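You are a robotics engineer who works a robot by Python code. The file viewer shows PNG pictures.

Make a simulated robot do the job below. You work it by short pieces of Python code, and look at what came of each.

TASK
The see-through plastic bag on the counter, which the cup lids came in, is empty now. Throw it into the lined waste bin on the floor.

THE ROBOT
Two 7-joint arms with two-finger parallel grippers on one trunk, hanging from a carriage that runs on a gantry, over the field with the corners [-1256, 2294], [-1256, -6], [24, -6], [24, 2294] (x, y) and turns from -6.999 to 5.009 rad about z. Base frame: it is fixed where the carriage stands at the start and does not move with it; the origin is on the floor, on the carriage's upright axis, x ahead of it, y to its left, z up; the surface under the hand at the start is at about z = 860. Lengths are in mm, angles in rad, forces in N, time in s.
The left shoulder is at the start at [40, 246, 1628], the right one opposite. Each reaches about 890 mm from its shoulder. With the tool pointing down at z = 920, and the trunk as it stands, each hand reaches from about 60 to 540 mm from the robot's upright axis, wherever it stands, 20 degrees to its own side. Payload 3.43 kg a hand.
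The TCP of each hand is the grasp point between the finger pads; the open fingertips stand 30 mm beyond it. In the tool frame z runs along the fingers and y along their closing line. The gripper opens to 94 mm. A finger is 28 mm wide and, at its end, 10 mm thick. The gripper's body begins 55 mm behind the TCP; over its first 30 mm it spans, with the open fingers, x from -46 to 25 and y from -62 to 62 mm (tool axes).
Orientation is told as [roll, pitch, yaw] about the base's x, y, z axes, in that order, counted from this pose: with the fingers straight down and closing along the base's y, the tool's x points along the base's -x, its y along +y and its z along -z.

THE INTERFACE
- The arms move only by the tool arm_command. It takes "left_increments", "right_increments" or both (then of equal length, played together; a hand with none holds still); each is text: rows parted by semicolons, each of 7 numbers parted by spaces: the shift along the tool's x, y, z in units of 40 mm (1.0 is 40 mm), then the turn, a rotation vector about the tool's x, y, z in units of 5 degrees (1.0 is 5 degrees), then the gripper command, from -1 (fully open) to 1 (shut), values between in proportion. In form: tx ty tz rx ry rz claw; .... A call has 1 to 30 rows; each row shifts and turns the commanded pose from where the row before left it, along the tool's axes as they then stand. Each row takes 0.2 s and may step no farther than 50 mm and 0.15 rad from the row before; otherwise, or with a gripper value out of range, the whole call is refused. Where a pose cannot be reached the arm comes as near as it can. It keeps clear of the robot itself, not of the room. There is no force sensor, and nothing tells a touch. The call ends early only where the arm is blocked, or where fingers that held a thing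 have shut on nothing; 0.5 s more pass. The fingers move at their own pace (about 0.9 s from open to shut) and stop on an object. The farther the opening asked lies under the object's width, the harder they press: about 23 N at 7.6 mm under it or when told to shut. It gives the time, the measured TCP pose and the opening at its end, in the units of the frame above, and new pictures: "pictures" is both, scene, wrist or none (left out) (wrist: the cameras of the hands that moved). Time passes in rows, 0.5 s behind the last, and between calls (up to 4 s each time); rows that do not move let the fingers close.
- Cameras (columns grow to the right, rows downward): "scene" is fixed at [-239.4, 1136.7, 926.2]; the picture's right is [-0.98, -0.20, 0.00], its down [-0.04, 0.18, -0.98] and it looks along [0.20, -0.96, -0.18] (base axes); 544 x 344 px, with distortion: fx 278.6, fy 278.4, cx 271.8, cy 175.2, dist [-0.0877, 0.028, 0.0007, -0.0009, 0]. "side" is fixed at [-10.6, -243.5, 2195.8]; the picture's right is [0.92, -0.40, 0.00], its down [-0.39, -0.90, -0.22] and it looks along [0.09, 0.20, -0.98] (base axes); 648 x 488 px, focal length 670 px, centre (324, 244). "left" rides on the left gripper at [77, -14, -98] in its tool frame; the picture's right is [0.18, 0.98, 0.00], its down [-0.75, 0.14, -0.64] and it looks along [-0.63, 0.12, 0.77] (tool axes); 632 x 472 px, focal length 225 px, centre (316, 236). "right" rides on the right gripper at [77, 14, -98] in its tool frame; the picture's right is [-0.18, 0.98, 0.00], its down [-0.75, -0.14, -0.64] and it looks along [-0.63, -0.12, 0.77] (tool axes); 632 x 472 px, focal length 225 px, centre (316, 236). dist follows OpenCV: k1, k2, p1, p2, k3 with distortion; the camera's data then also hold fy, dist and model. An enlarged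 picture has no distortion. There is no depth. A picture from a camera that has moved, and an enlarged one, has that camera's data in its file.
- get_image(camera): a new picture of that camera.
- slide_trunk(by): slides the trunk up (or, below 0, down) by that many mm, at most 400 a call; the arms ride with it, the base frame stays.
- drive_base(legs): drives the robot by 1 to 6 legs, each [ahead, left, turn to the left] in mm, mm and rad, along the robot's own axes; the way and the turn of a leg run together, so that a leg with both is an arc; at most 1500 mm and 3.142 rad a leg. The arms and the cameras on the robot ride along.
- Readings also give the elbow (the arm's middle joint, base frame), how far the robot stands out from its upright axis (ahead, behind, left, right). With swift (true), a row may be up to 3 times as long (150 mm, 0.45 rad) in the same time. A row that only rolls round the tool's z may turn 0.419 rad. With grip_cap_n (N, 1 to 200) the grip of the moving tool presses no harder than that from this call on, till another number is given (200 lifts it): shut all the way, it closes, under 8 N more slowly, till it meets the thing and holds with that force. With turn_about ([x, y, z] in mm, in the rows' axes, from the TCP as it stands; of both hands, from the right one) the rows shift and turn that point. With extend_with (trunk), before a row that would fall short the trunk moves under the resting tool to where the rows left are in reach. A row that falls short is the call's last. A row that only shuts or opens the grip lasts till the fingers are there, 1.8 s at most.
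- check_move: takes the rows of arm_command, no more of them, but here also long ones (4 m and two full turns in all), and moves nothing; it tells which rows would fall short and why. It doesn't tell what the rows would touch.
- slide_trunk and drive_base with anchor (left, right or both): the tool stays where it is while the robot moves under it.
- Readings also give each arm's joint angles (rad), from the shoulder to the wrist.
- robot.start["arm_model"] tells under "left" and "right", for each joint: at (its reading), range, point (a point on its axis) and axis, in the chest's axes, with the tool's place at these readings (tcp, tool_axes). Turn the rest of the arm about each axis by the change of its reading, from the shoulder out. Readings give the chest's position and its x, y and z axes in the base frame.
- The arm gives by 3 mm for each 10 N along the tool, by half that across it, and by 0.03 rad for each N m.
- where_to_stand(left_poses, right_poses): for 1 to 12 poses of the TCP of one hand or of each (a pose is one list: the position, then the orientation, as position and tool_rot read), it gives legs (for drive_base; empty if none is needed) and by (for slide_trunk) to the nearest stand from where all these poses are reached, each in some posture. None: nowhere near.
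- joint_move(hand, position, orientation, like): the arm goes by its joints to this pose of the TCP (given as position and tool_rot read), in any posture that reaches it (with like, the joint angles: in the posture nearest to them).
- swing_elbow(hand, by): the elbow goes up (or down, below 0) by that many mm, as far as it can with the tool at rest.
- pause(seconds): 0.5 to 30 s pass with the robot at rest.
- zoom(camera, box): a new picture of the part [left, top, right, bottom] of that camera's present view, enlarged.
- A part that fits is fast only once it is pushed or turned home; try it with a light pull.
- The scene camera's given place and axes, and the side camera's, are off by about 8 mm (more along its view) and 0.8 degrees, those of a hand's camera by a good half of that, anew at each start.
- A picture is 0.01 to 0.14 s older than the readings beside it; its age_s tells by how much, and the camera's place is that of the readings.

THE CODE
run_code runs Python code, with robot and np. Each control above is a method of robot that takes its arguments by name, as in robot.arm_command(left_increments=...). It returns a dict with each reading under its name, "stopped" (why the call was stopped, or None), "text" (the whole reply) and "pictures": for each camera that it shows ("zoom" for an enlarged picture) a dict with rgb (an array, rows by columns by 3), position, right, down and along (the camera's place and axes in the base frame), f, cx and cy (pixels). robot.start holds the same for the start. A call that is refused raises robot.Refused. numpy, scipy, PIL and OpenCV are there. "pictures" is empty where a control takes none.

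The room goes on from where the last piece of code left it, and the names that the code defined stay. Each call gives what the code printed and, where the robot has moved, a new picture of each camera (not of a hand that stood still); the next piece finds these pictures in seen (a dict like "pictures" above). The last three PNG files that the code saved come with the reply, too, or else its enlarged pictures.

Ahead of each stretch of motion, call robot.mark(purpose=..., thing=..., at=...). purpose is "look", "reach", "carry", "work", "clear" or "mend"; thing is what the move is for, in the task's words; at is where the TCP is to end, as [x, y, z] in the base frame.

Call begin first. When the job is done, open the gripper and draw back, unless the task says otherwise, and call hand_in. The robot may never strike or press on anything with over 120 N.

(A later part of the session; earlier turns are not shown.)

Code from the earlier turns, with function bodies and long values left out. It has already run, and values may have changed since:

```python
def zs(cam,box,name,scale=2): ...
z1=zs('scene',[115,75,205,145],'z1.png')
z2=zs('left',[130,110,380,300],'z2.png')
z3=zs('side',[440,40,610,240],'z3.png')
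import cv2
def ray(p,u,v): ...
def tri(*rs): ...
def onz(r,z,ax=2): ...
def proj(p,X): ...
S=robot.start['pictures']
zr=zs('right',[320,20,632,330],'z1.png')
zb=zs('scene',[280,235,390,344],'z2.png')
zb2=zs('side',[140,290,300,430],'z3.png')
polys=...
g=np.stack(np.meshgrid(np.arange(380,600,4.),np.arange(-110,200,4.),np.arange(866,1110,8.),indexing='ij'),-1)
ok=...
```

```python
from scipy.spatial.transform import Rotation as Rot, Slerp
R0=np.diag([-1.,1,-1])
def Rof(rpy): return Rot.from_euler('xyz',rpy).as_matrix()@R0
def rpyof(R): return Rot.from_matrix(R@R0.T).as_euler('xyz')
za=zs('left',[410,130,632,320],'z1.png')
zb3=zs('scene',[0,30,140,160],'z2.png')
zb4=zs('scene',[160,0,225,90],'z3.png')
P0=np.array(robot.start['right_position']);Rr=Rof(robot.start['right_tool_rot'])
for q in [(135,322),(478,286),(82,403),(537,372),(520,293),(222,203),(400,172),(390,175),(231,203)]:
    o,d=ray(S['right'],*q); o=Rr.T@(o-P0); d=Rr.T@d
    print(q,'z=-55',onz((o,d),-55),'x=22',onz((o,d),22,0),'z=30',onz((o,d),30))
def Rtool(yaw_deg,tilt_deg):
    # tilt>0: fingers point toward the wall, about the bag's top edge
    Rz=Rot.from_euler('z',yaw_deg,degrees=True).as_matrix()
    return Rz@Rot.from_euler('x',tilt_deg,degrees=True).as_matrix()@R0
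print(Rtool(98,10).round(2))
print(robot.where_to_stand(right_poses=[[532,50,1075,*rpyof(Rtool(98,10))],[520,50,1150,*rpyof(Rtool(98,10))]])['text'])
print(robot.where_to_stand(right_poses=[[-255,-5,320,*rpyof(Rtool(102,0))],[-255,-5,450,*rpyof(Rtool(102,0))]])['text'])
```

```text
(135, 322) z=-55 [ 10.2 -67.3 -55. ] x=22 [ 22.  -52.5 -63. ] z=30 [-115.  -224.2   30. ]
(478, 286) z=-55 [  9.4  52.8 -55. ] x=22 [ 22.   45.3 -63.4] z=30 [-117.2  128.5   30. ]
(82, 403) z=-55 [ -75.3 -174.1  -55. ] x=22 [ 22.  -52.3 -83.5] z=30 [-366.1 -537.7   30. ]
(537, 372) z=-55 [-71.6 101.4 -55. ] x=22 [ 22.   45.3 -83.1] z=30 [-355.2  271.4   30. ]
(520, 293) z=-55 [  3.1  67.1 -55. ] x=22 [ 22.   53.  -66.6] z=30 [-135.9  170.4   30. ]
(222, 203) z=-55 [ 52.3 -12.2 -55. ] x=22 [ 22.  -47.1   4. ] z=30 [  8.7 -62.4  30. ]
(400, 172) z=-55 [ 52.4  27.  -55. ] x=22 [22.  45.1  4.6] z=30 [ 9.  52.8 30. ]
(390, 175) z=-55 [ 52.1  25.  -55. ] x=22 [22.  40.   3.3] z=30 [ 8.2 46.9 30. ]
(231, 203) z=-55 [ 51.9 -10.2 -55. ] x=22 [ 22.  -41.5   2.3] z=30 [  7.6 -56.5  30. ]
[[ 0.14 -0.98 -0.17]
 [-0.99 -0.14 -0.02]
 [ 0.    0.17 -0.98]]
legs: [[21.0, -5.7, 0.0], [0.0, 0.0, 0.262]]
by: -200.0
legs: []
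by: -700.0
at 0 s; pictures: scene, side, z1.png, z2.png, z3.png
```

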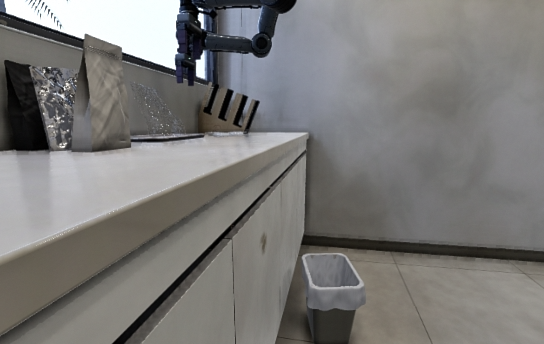

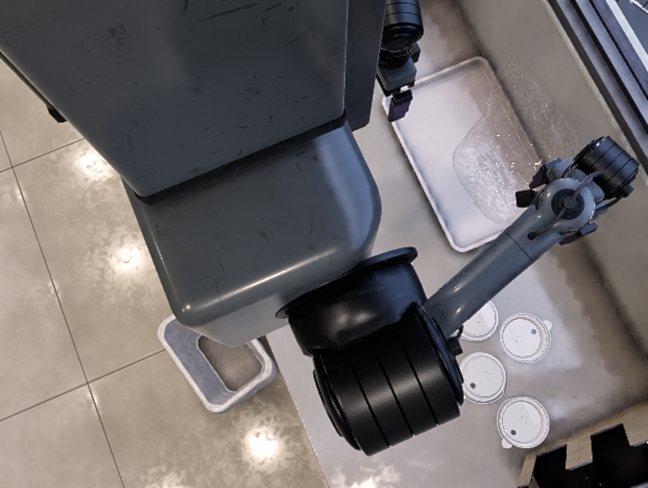

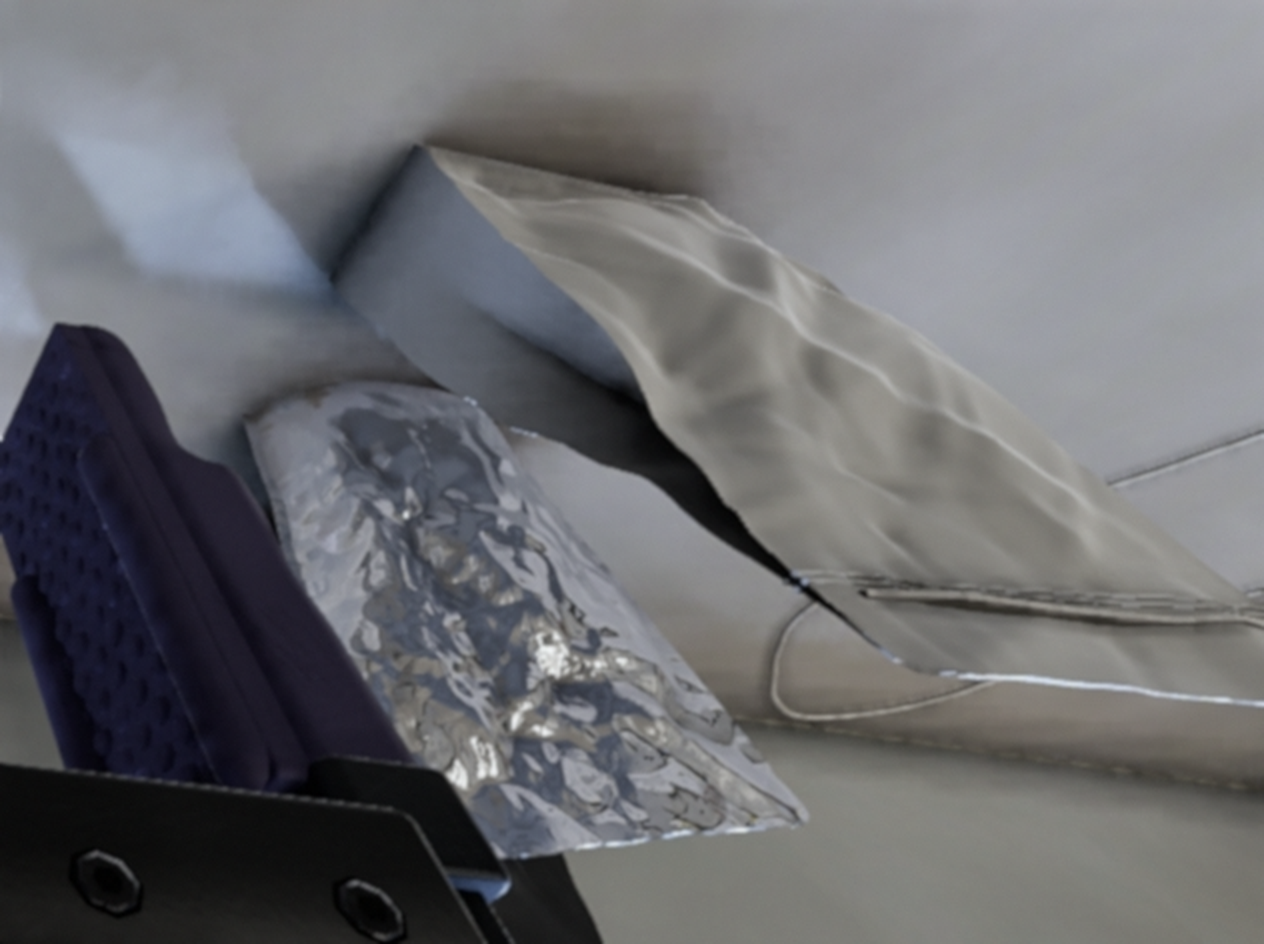

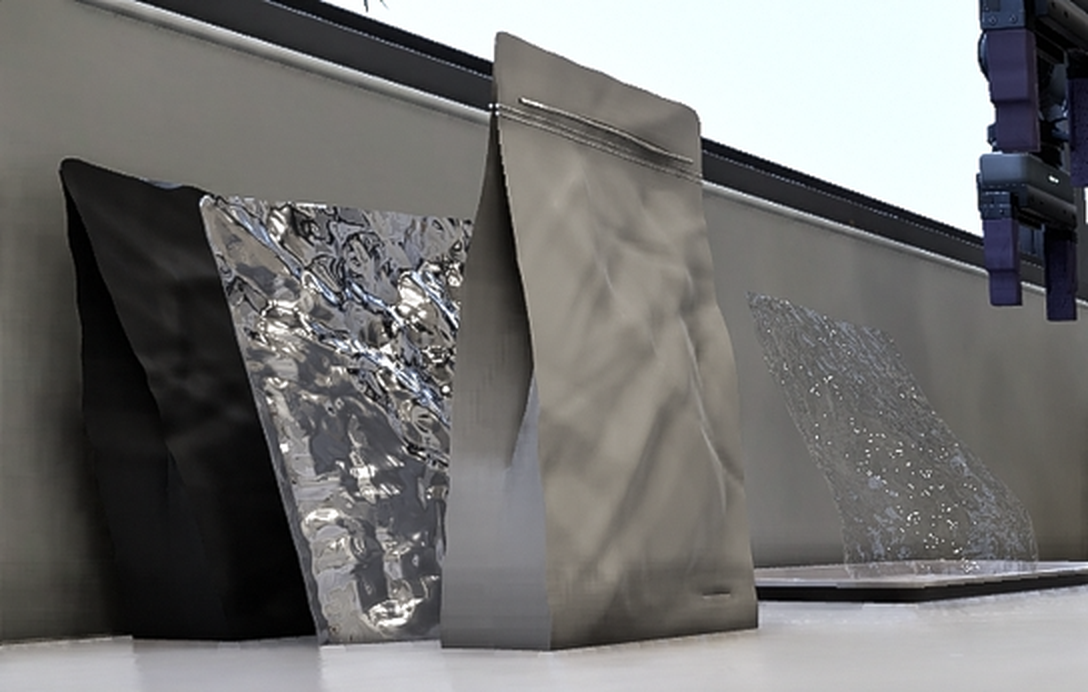

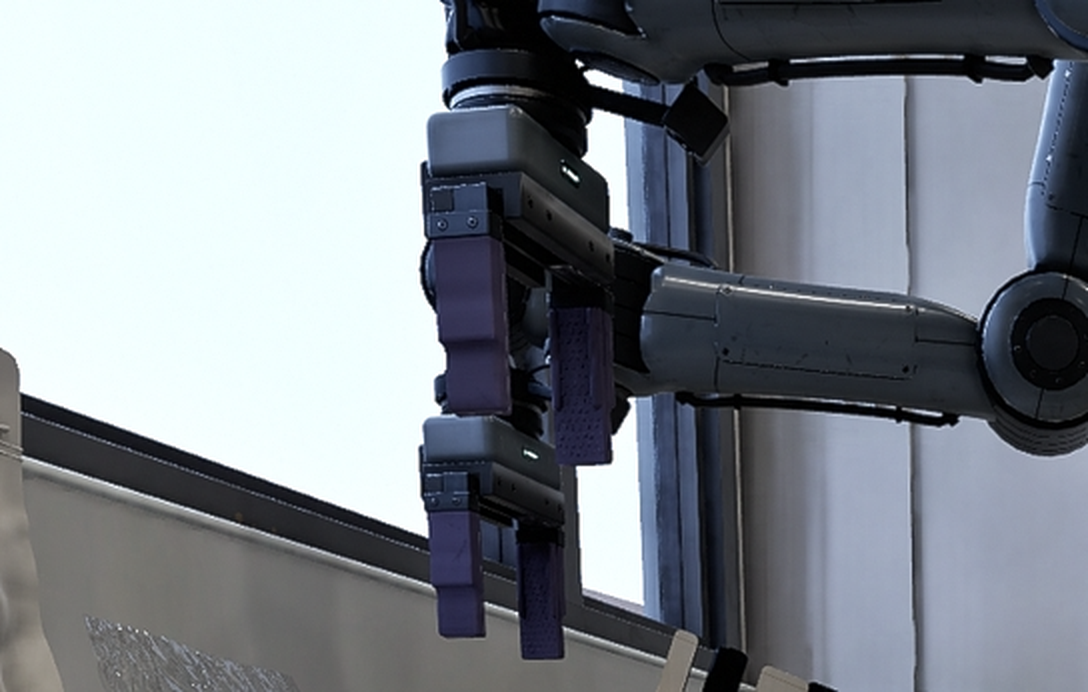

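```python
from scipy.interpolate import CubicSpline, PchipInterpolator
def claw(w): return float(np.clip(1-2*w/94,-1,1))
def path(p0,Ra,w0,wps,n):
    # wps: (pos,R,width); smooth path with eased ends
    P=np.array([p0]+[w[0] for w in wps],float); Rs=Rot.from_matrix([Ra]+[w[1] for w in wps]); W=[w0]+[w[2] for w in wps]
    ds=[max(np.linalg.norm(P[i+1]-P[i]),200*(Rs[i].inv()*Rs[i+1]).magnitude(),1) for i in range(len(wps))]
    s=np.r_[0,np.cumsum(ds)]; s/=s[-1]
    k=np.arange(n)+.5; v=np.minimum(1,np.minimum(k,n-k)/2.0); t=np.cumsum(v)/v.sum(); t=t.clip(0,1)
    return list(zip(PchipInterpolator(s,P)(t),Slerp(s,Rs)(t).as_matrix(),np.interp(t,s,W)))
def rows(p0,Ra,poses):
    out=[];p=np.array(p0,float);R=Ra
    for q,Q,w in poses:
        d=R.T@(q-p)/40; rv=Rot.from_matrix(R.T@Q).as_rotvec(degrees=True)/5
        out.append(' '.join(f'{x:.5f}' for x in [*d,*rv,claw(w)])); p,R=q,Q
    return '; '.join(out)
for tilt in (5,10):
    Rg=Rtool(98,tilt)
    ps=path(P0,Rr,94,[([500,0,1160],Rtool(70,tilt*.7),75),([526,48,1145],Rg,70)],15)
    ps+=path(ps[-1][0],Rg,70,[([528,48,1075],Rg,70)],5)
    print(robot.check_move(right_increments=rows(P0,Rr,ps))['text'])
```

```text
right hand would fall short: row 5, 6, 7, 8, 9, 10, 12, 13, 14, 15 (row 5: the arm would meet the robot's body; short by 14.0 mm and 0.14 rad; another posture of the arm reaches the last pose; with extend_with the robot looks for a place from which the rows are in reach)
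right hand would fall short: row 5, 6, 7, 8, 9, 10, 11, 12, 13, 14, 15 (row 5: the arm would meet the robot's body; short by 12.0 mm and 0.122 rad; the last pose is in reach with the trunk moved by -150.0 mm; with extend_with the robot looks for a place from which the rows are in reach)
at 0 s; pictures: scene, side
```

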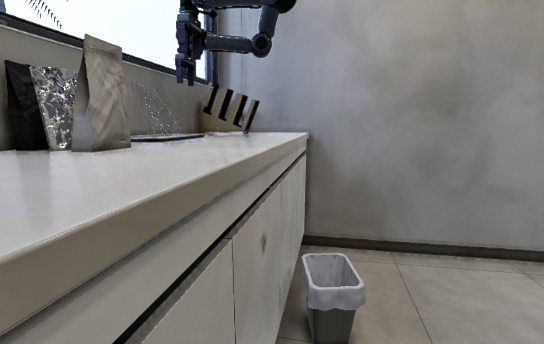

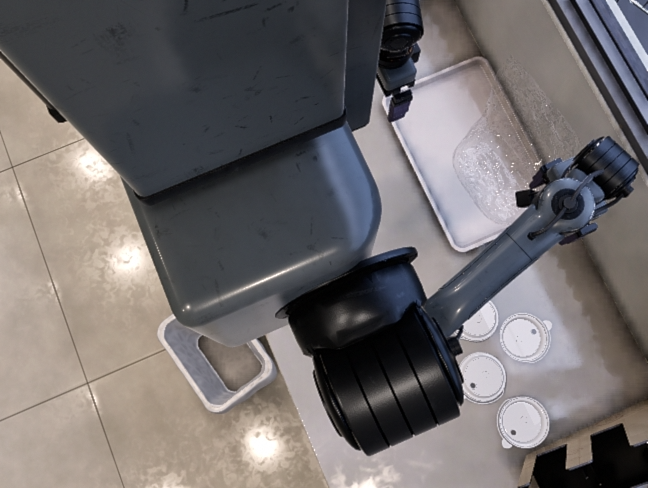

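```python
def Rt(yaw,tilt,edge=8):
    ax=np.array([-np.sin(np.radians(edge)),np.cos(np.radians(edge)),0])
    return Rot.from_rotvec(-ax*np.radians(tilt)).as_matrix()@Rot.from_euler('z',yaw,degrees=True).as_matrix()@R0
print(np.abs(Rt(98,10)-Rtool(98,10)).max())
for dy in (0,160,220):
  for yaw in (98,-82):
    Rg=Rt(yaw,8)
    ps=path(P0,Rr,94,[([520,48-dy,1150],Rg,70)],15)
    ps+=path(ps[-1][0],Rg,70,[([530,48-dy,1072],Rg,70)],5)
    print(dy,yaw,robot.check_move(right_increments=rows(P0,Rr,ps))['text'])
```

```text
0.3472963553338607
0 98 every row is in reach
0 -82 every row is in reach
160 98 every row is in reach
160 -82 every row is in reach
220 98 every row is in reach
220 -82 every row is in reach
at 0 s; pictures: scene, side
```

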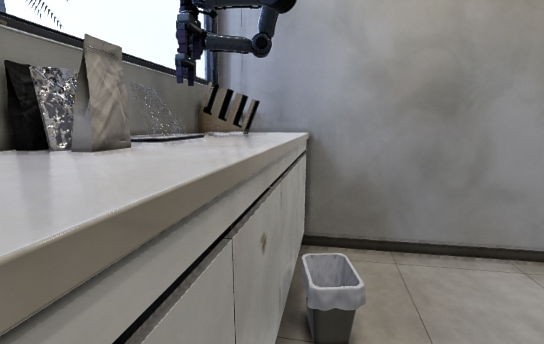

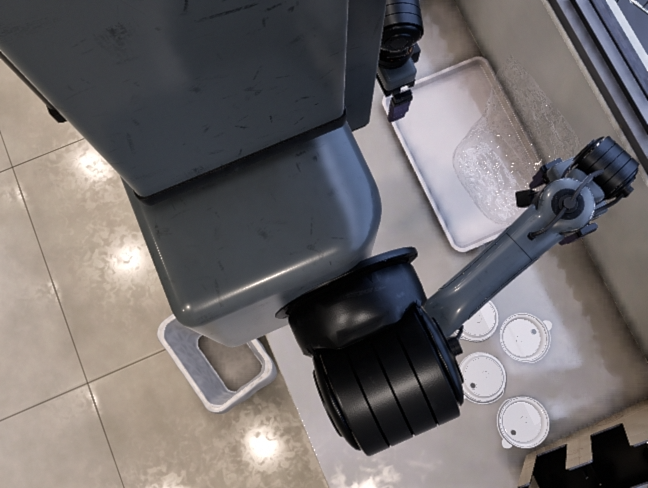

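```python
Rg=Rt(98,8); print(Rg.round(2))
cur=dict(p=P0.copy(),R=Rr.copy(),w=94)
def go(wps,n,extra=(),**kw):
    ps=path(cur['p'],cur['R'],cur['w'],wps,n)+list(extra)
    r=robot.arm_command(right_increments=rows(cur['p'],cur['R'],ps),**kw)
    cur.update(p=np.array(ps[-1][0]),R=ps[-1][1],w=ps[-1][2]); print(r['text']); return r
robot.mark(purpose='reach',thing='see-through plastic bag',at=[528,48,1075])
r=go([([521,48,1150],Rg,62)],15)
zr2=zs('right',[120,60,520,360],'z1.png')
zs1=zs('scene',[115,55,205,145],'z2.png')
```

```text
[[ 0.14 -0.98  0.14]
 [-0.99 -0.14  0.02]
 [ 0.   -0.14 -0.99]]
clock: 3.6
left_position: [267.9, 176.3, 1193.4]
left_tool_rot: [-0.001, 0.0, 0.0]
left_grip_width: 93.8
left_joint angles: [-0.426, 0.119, -0.264, 2.309, -0.012, -1.868, 0.3]
left_elbow: [-73.2, 280.6, 1305.3]
right_position: [523.0, 47.0, 1148.8]
right_tool_rot: [-0.14, 0.0, 1.713]
right_grip_width: 60.7
right_joint angles: [0.492, -0.175, -0.513, 1.127, -0.651, -1.492, -0.524]
right_elbow: [219.7, -172.9, 1349.3]
right joints allow a turn about the tool's z of: [1.222, -4.363]
trunk travel left (down, up): [-781.0, 0.0]
robot x, y, heading: [-2.6, 2.5, 0.001]
stands out: [569.0, 145.0, 341.0, 313.0]
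chest position: [0.2, -0.4, 1627.3]
chest axes: [[1.0, 0.0, 0.0], [0.0, 1.0, 0.0], [0.0, 0.0, 1.0]]
at 4 s; pictures: scene, right, side, z1.png, z2.png
```

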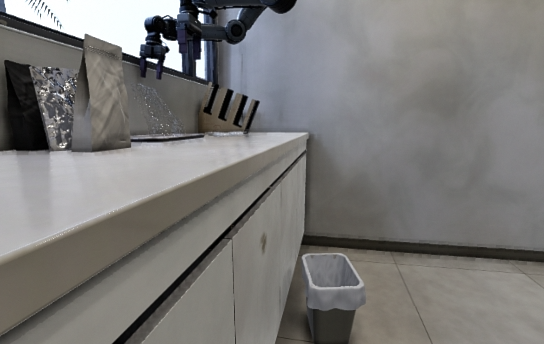

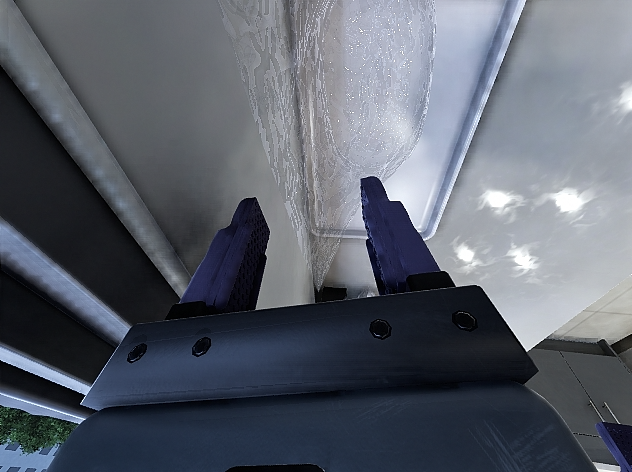

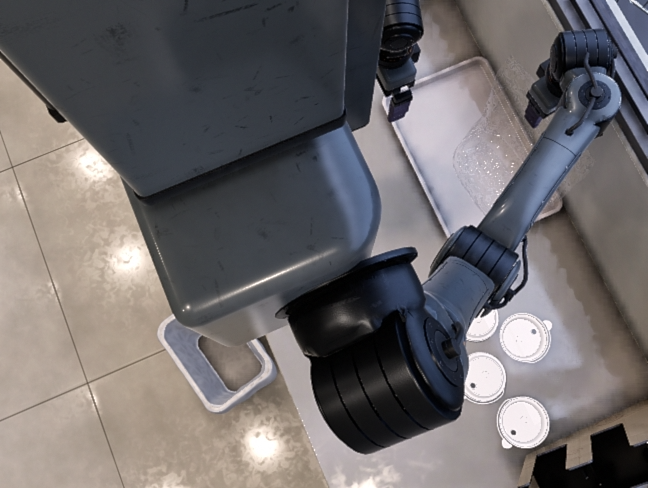

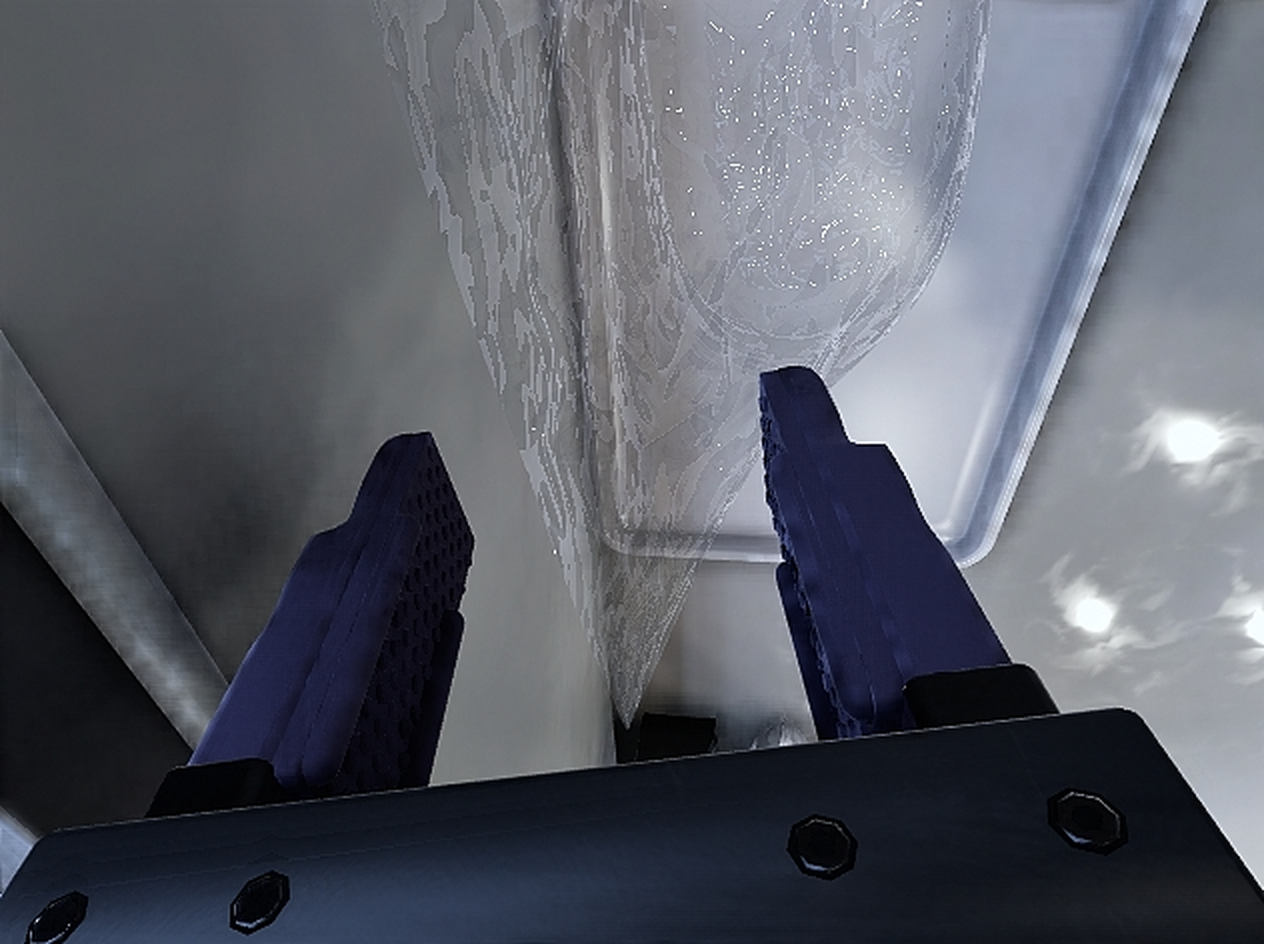

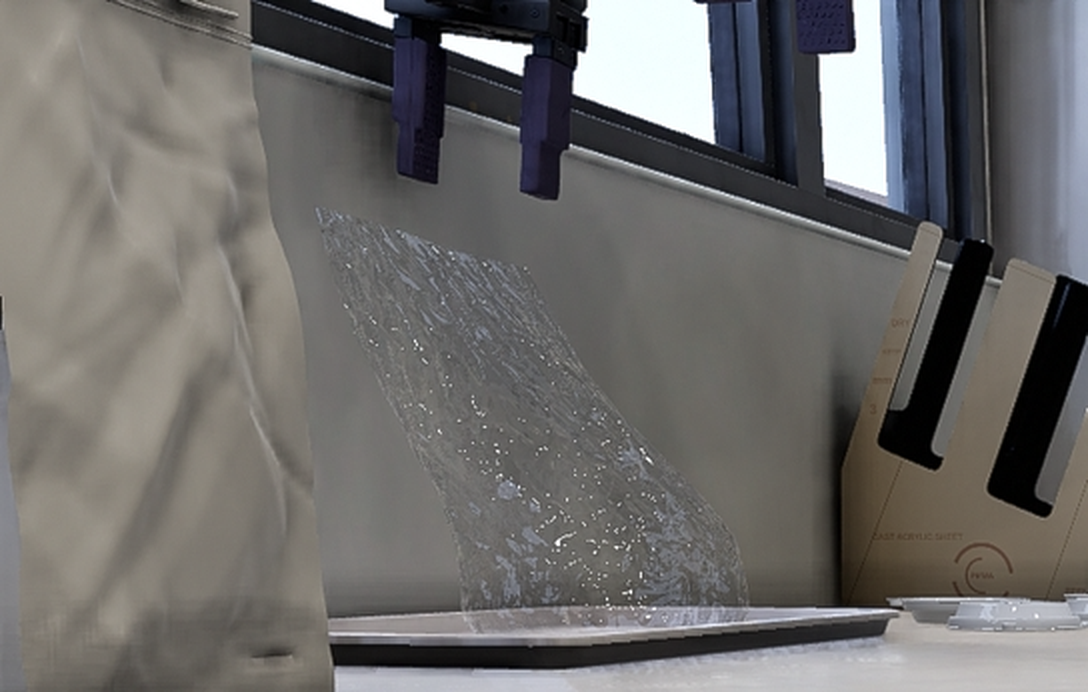

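```python
print('corner',tri(ray(zr2,628,728),ray(z1,247,66)),tri(ray(zr2,628,728),ray(z3,630,70)))
for z in (1090,1100): print([onz(ray(zr2,*q),z) for q in [(372,0),(430,200),(500,395),(560,560),(628,728)]])
print('wall',[onz(ray(zr2,*q),860) for q in [(605,600),(613,700)]],[onz(ray(zr2,*q),1176) for q in [(0,330),(225,680)]])
print('bottom',[onz(ray(zr2,*q),920) for q in [(990,0),(965,200),(900,320),(830,360),(720,330),(660,220),(635,50)]])
# finger tips in the scene picture vs. readings
Pm=np.array(r['right_position']);Rm=Rof(r['right_tool_rot'])
for s in (-1,1):
    X=Pm+Rm@[0,s*35,30]; print(X.round(1),proj(zs1,X).round(), proj(zr2,Pm+Rm@[11,s*30.5,30]).round())
# top edge from both wrist views: intersect rays of first with the plane of second
o,d1=ray(zr2,372,0);_,d2=ray(zr2,628,728);n=np.cross(d1,d2)
for q in [(522,820),(900,735),(1260,660)]:
    a,d=ray(zr,*q); print((a+d*((o-a)@n)/(d@n)).round(1))
```

```text
corner (array([ 529.3,  166.5, 1099.7]), [5.6, 5.6]) (array([ 531.7,  168.5, 1104.4]), [0.0, 0.0])
[array([ 572.2,  -25.3, 1090. ]), array([ 569. ,    7.8, 1090. ]), array([ 561.2,   52.8, 1090. ]), array([ 551.6,  107.1, 1090. ]), array([ 534.3,  189.3, 1090. ])]
[array([ 567.9,  -25.7, 1100. ]), array([ 564.9,    5.2, 1100. ]), array([ 557.6,   47.2, 1100. ]), array([ 548.6,   98. , 1100. ]), array([ 532.5,  174.8, 1100. ])]
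wall [array([588.4, 356.1, 860. ]), array([588.8, 482.2, 860. ])] [array([ 587.8,   -1.5, 1176. ]), array([ 588.2,   61.1, 1176. ])]
bottom [array([423.2,  -9.3, 920. ]), array([414.7,  54.3, 920. ]), array([429.5, 104.1, 920. ]), array([457.2, 124. , 920. ]), array([509.6, 110. , 920. ]), array([537.5,  61.1, 920. ]), array([5.464e+02, 9.000e-01, 9.200e+02])]
[ 561.5   52.5 1124. ] [395. 186.] [460. 424.]
[ 492.8   42.7 1114.2] [514. 203.] [763. 372.]
[ 576.7  -62.2 1094.7]
[ 557.4   51.7 1092.8]
[ 541.7  137.2 1094.1]
at 4 s; pictures: none, as the robot has not moved
```

```python
robot.mark(purpose='reach',thing='see-through plastic bag',at=[527,48,1076])
r=go([([526.5,48.5,1128],Rg,62),([527,48.5,1076],Rg,62)],7)
zr3=zs('right',[120,60,520,360],'z1.png')
zs1=zs('scene',[115,55,205,145],'z2.png')
```

```text
clock: 5.4
left_position: [267.9, 176.3, 1193.4]
left_tool_rot: [-0.001, 0.0, 0.0]
left_grip_width: 93.8
left_joint angles: [-0.426, 0.119, -0.264, 2.309, -0.012, -1.868, 0.3]
left_elbow: [-73.2, 280.6, 1305.3]
right_position: [529.0, 47.9, 1075.5]
right_tool_rot: [-0.14, 0.0, 1.711]
right_grip_width: 60.7
right_joint angles: [0.574, -0.159, -0.667, 0.841, -0.511, -1.227, -0.553]
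right_elbow: [239.2, -173.7, 1359.9]
right joints allow a turn about the tool's z of: [0.873, -4.189]
trunk travel left (down, up): [-781.0, 0.0]
robot x, y, heading: [-2.6, 2.5, 0.001]
stands out: [576.0, 145.0, 341.0, 312.0]
chest position: [0.2, -0.4, 1627.3]
chest axes: [[1.0, 0.0, 0.0], [0.0, 1.0, 0.0], [0.0, 0.0, 1.0]]
at 5 s; pictures: scene, right, side, z1.png, z2.png
```

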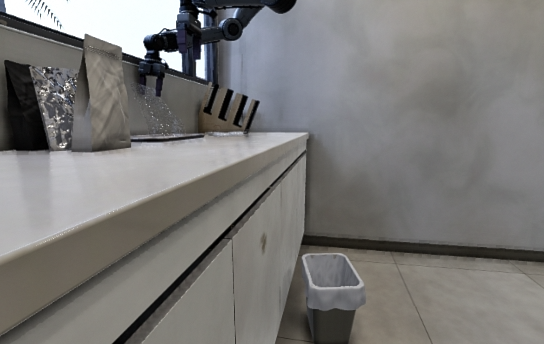

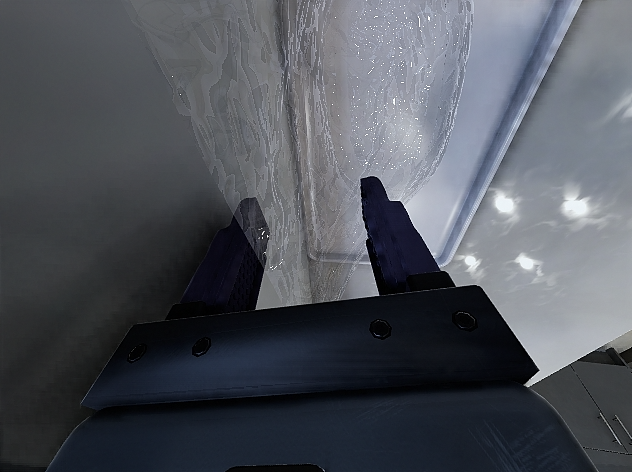

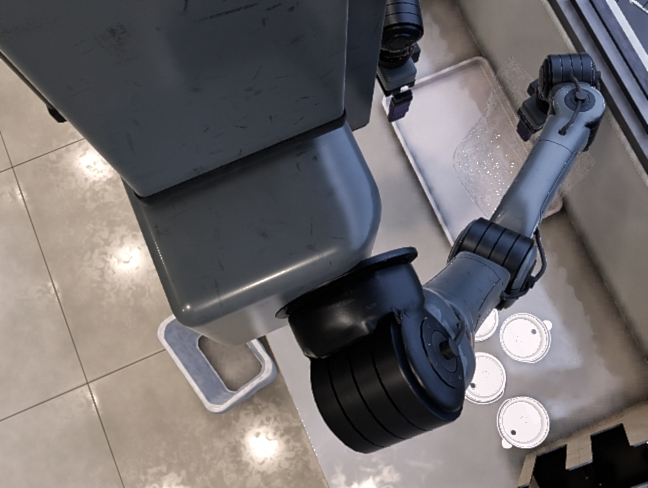

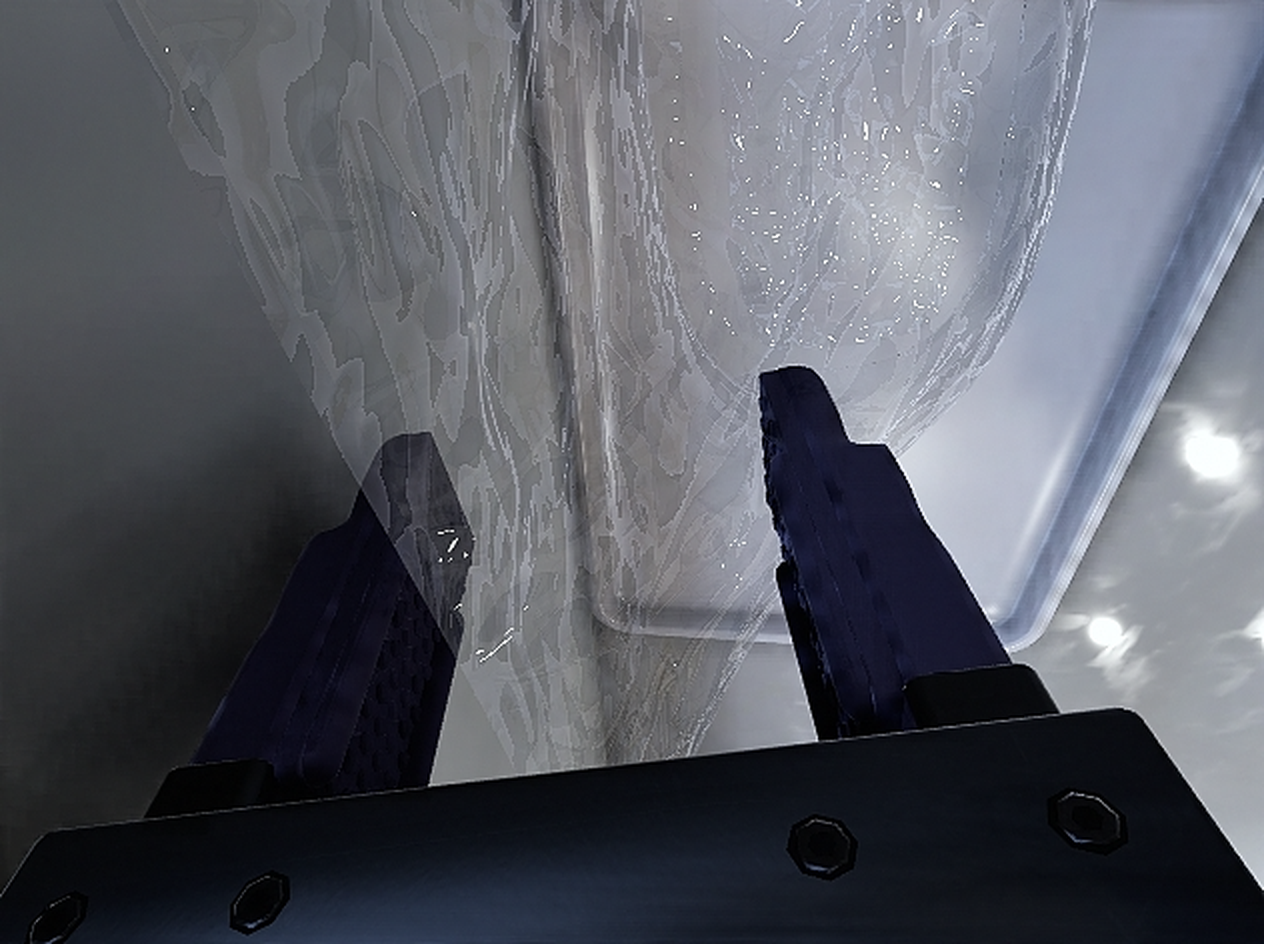

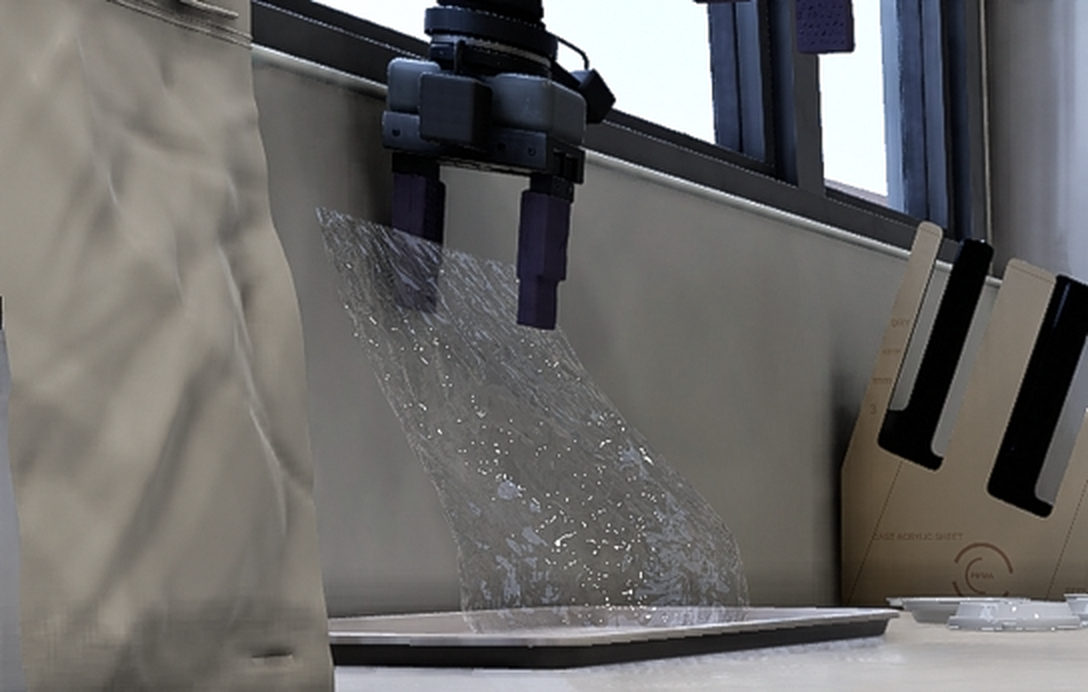

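```python
r=robot.arm_command(right_increments='0 0 0 0 0 0 1',grip_cap_n=12); cur['w']=0; print(r['text'])
zr3=zs('right',[120,60,520,360],'z1.png')
zs1=zs('scene',[115,55,205,145],'z2.png')
```

```text
clock: 8.4
left_position: [267.9, 176.3, 1193.4]
left_tool_rot: [-0.001, 0.0, 0.0]
left_grip_width: 93.8
left_joint angles: [-0.426, 0.119, -0.264, 2.309, -0.012, -1.868, 0.3]
left_elbow: [-73.2, 280.6, 1305.3]
right_position: [528.6, 47.7, 1075.9]
right_tool_rot: [-0.14, 0.0, 1.711]
right_grip_width: 6.3
right_joint angles: [0.574, -0.159, -0.665, 0.843, -0.513, -1.227, -0.552]
right_elbow: [238.6, -176.0, 1363.7]
right joints allow a turn about the tool's z of: [0.873, -4.189]
trunk travel left (down, up): [-781.0, 0.0]
robot x, y, heading: [-2.6, 2.5, 0.001]
stands out: [572.0, 145.0, 341.0, 312.0]
chest position: [0.2, -0.4, 1627.3]
chest axes: [[1.0, 0.0, 0.0], [0.0, 1.0, 0.0], [0.0, 0.0, 1.0]]
at 9 s; pictures: scene, right, side, z1.png, z2.png
```

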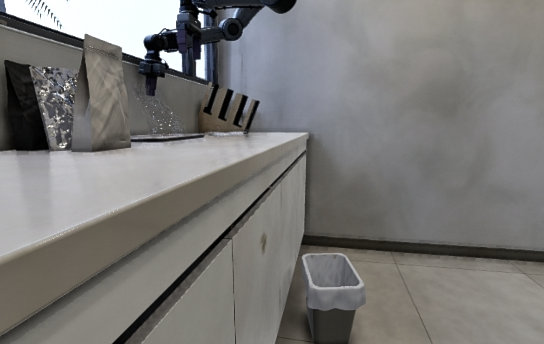

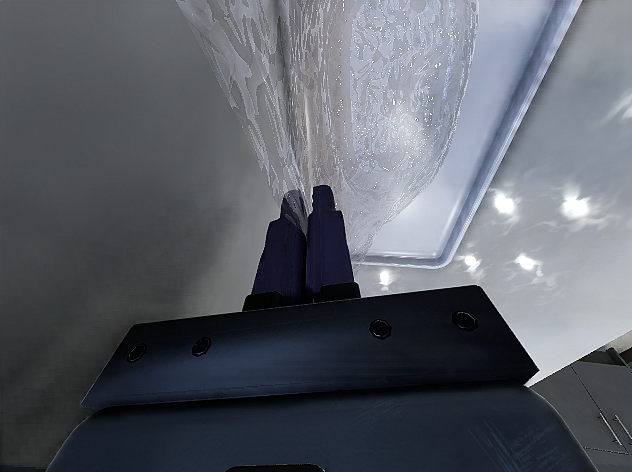

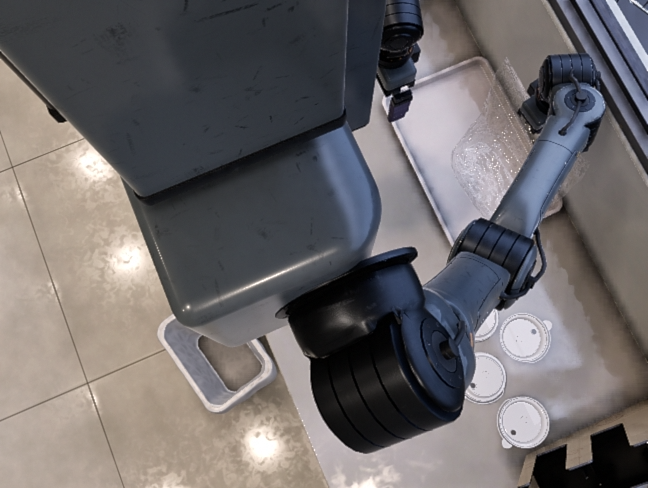

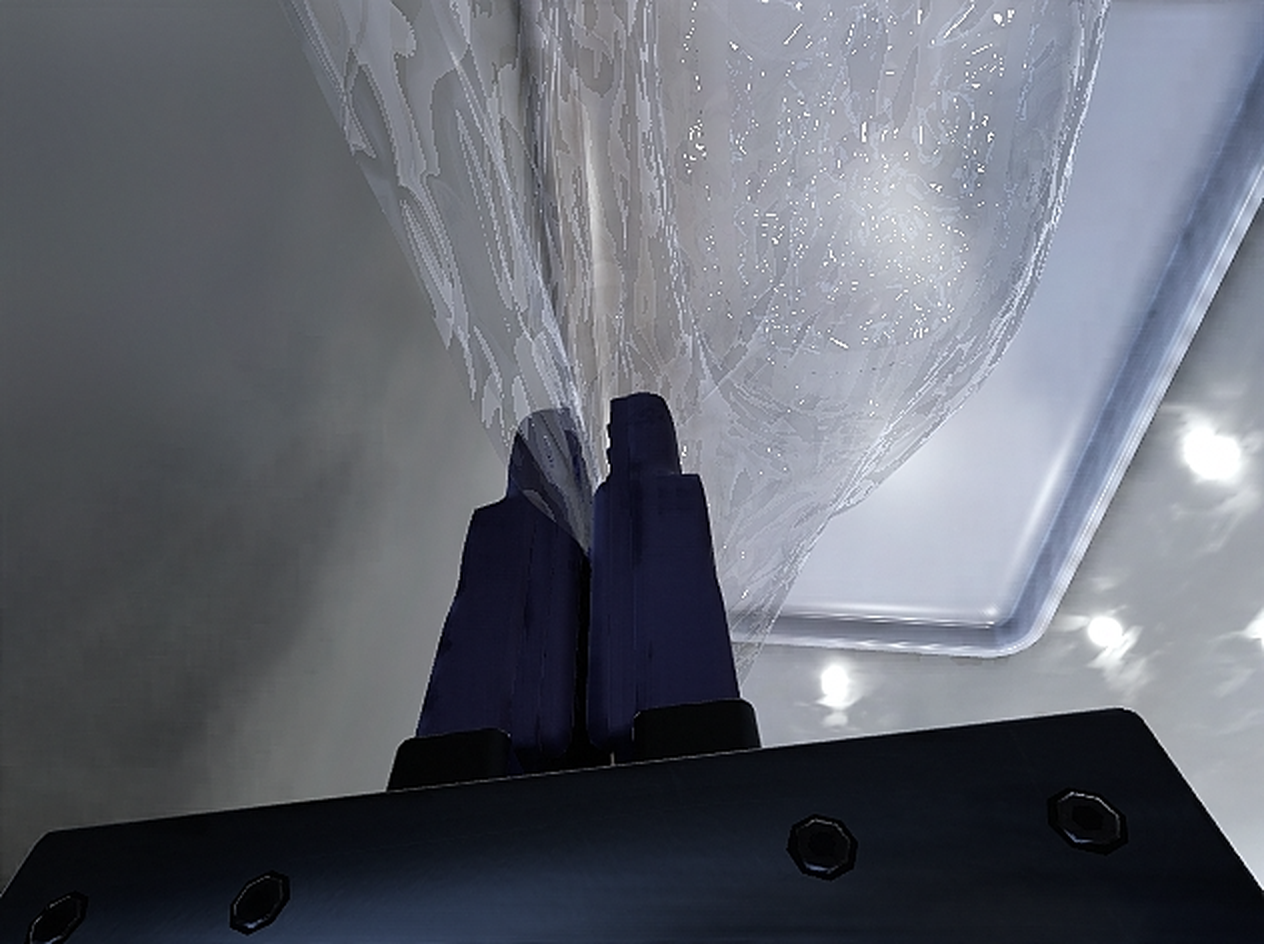

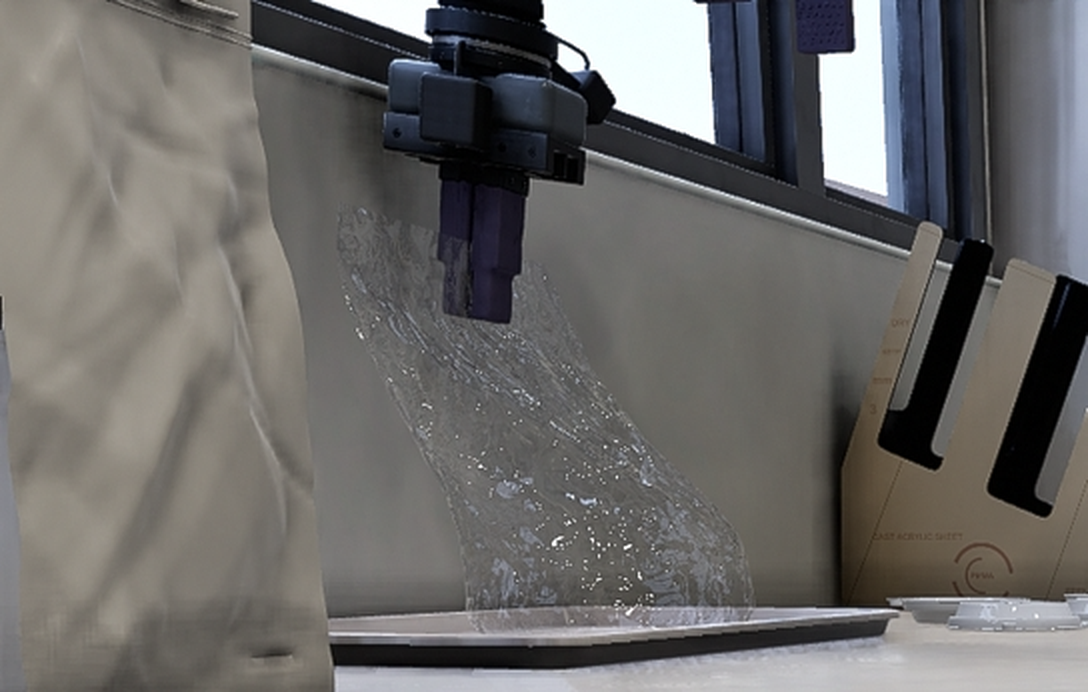

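```python
Rc=Rt(101,2)
wps=[([500,42,1135],Rt(99,6),0),([445,-5,1170],Rc,0)]
ps=path(cur['p'],cur['R'],0,wps,10)
t=robot.check_move(right_increments=rows(cur['p'],cur['R'],ps+path(ps[-1][0],Rc,0,[([445,-5,960],Rc,0)],10)))['text'];print(t)
if 'every row' in t:
    robot.mark(purpose='carry',thing='see-through plastic bag',at=[445,-5,1170])
    r=go(wps,10)
    zs1=zs('scene',[115,45,225,145],'z1.png')
    zd=zs('side',[380,40,610,280],'z2.png')
```

```text
every row is in reach
clock: 17.9
left_position: [267.8, 176.3, 1193.3]
left_tool_rot: [-0.001, 0.0, 0.0]
left_grip_width: 93.8
left_joint angles: [-0.426, 0.119, -0.264, 2.307, -0.012, -1.866, 0.3]
left_elbow: [-70.7, 279.3, 1309.0]
right_position: [444.8, -4.5, 1168.3]
right_tool_rot: [-0.036, 0.003, 1.766]
right_grip_width: 6.3
right_joint angles: [1.365, 0.127, -1.916, 1.436, -1.162, -0.187, 1.117]
right_elbow: [368.7, -259.0, 1547.1]
right joints allow a turn about the tool's z of: [2.094, -4.538]
trunk travel left (down, up): [-781.0, 0.0]
robot x, y, heading: [-2.6, 2.5, 0.001]
stands out: [505.0, 145.0, 341.0, 334.0]
chest position: [0.6, 0.1, 1628.4]
chest axes: [[1.0, 0.0, 0.0], [0.0, 1.0, 0.0], [0.0, 0.0, 1.0]]
at 18 s; pictures: scene, right, side, z1.png, z2.png
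```

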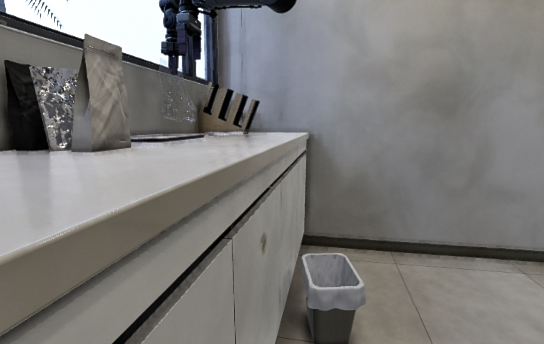

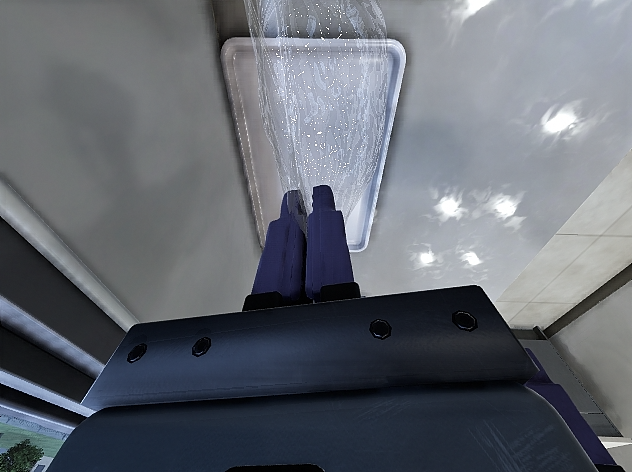

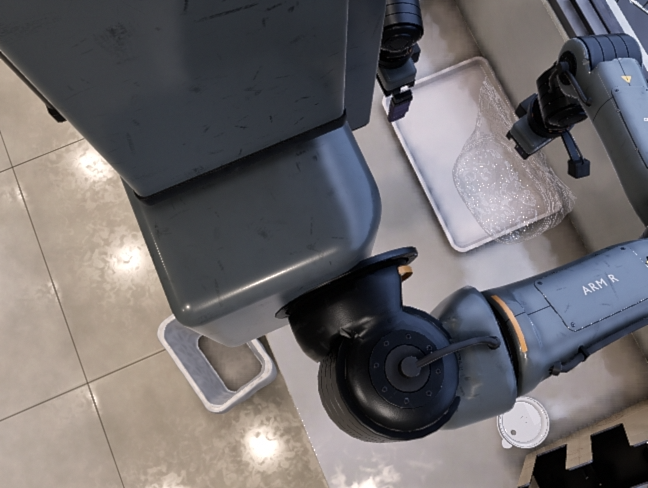

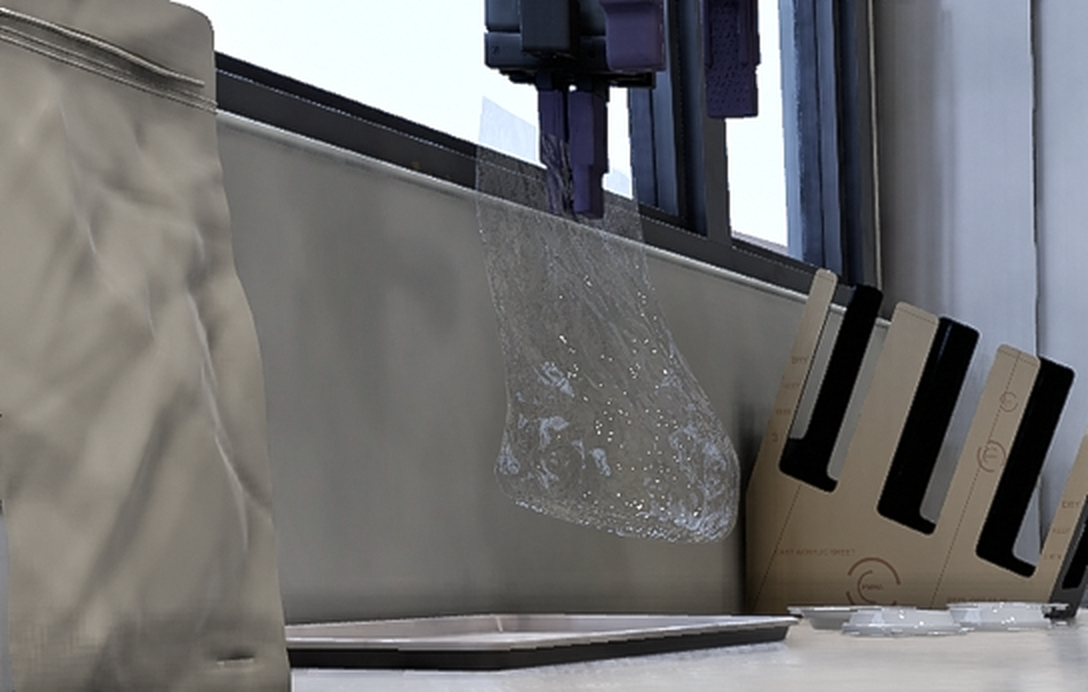

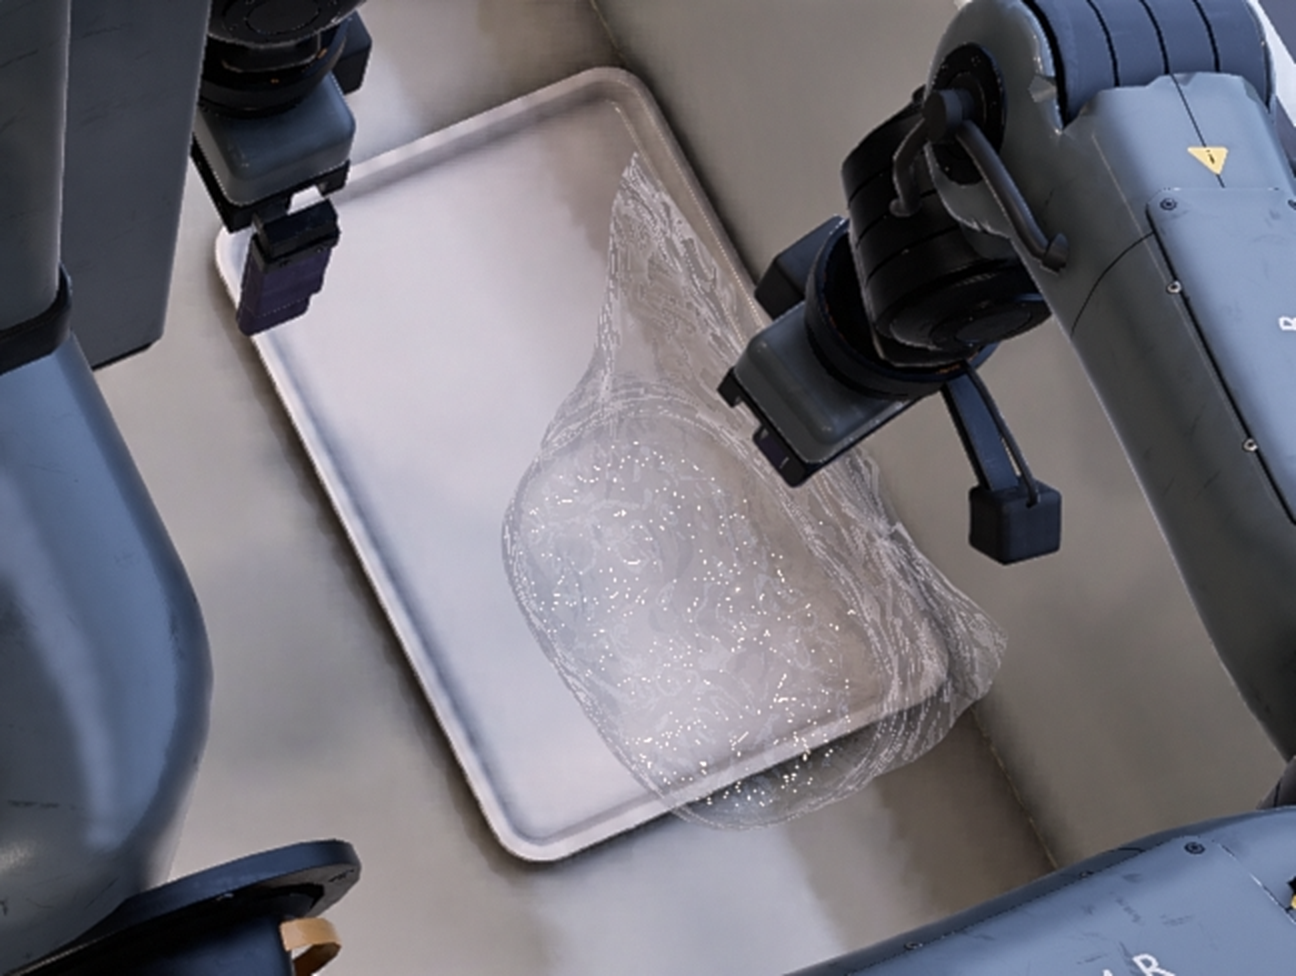

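```python
print('top +y',tri(ray(zs1,484,96),ray(zd,635,152)),'top -y',onz(ray(zd,1006,640),1190))
print('lowest',onz(ray(zs1,700,542),400,0),'rear',onz(ray(zs1,498,480),470,0))
for z in (970,1000):
    B=np.array([onz(ray(zd,*q),z) for q in [(503,530),(530,630),(600,745),(680,818),(750,828),(850,790),(905,720),(880,620),(790,480),(700,390),(620,375),(550,430)]])
    e=np.array([-np.sin(np.radians(11)),np.cos(np.radians(11))]);nn=np.array([e[1],-e[0]])
    D=B[:,:2]-[444.8,-4.5]; print(z,'along',(D@e).min(),(D@e).max(),'across',(D@nn).min(),(D@nn).max()); print(np.c_[D@e,D@nn].round().T)
W=seen['right']
print([onz(ray(W,*q),980) for q in [(385,20),(388,100),(370,180),(345,215),(270,50),(275,140)]])
print('tray',[onz(ray(W,*q),875) for q in [(221,39),(406,40),(366,251)]])
```

```text
top +y (array([ 424.9,  110.9, 1193. ]), [5.9, 5.9]) top -y [ 471.5 -123.  1190. ]
lowest [400.  -87.9 933. ] rear [470.   45.9 971.9]
970 along -131.12702922420652 91.72372724849174 across -75.47776099982973 77.66189966430231
[[  61.   14.  -49.  -97. -119. -131. -119.  -75.    4.   64.   92.   88.]
 [ -50.  -69.  -75.  -66.  -42.    7.   49.   70.   78.   70.   43.   -1.]]
1000 along -131.48771467499668 85.90684959012647 across -85.72186064104646 63.6986496086105
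[[  56.   10.  -51.  -98. -120. -131. -120.  -76.    0.   59.   86.   83.]
 [ -61.  -79.  -86.  -77.  -53.   -5.   36.   56.   64.   56.   30.  -13.]]
[array([ 391.4, -101.3,  980. ]), array([375.1, -38. , 980. ]), array([379.2,  57. , 980. ]), array([407.9, 116.1, 980. ]), array([500. , -79.1, 980. ]), array([504.4,   6.8, 980. ])]
tray [array([584.5, -88.4, 875. ]), array([341. , -89.5, 875. ]), array([335. , 291.3, 875. ])]
at 18 s; pictures: none, as the robot has not moved
```

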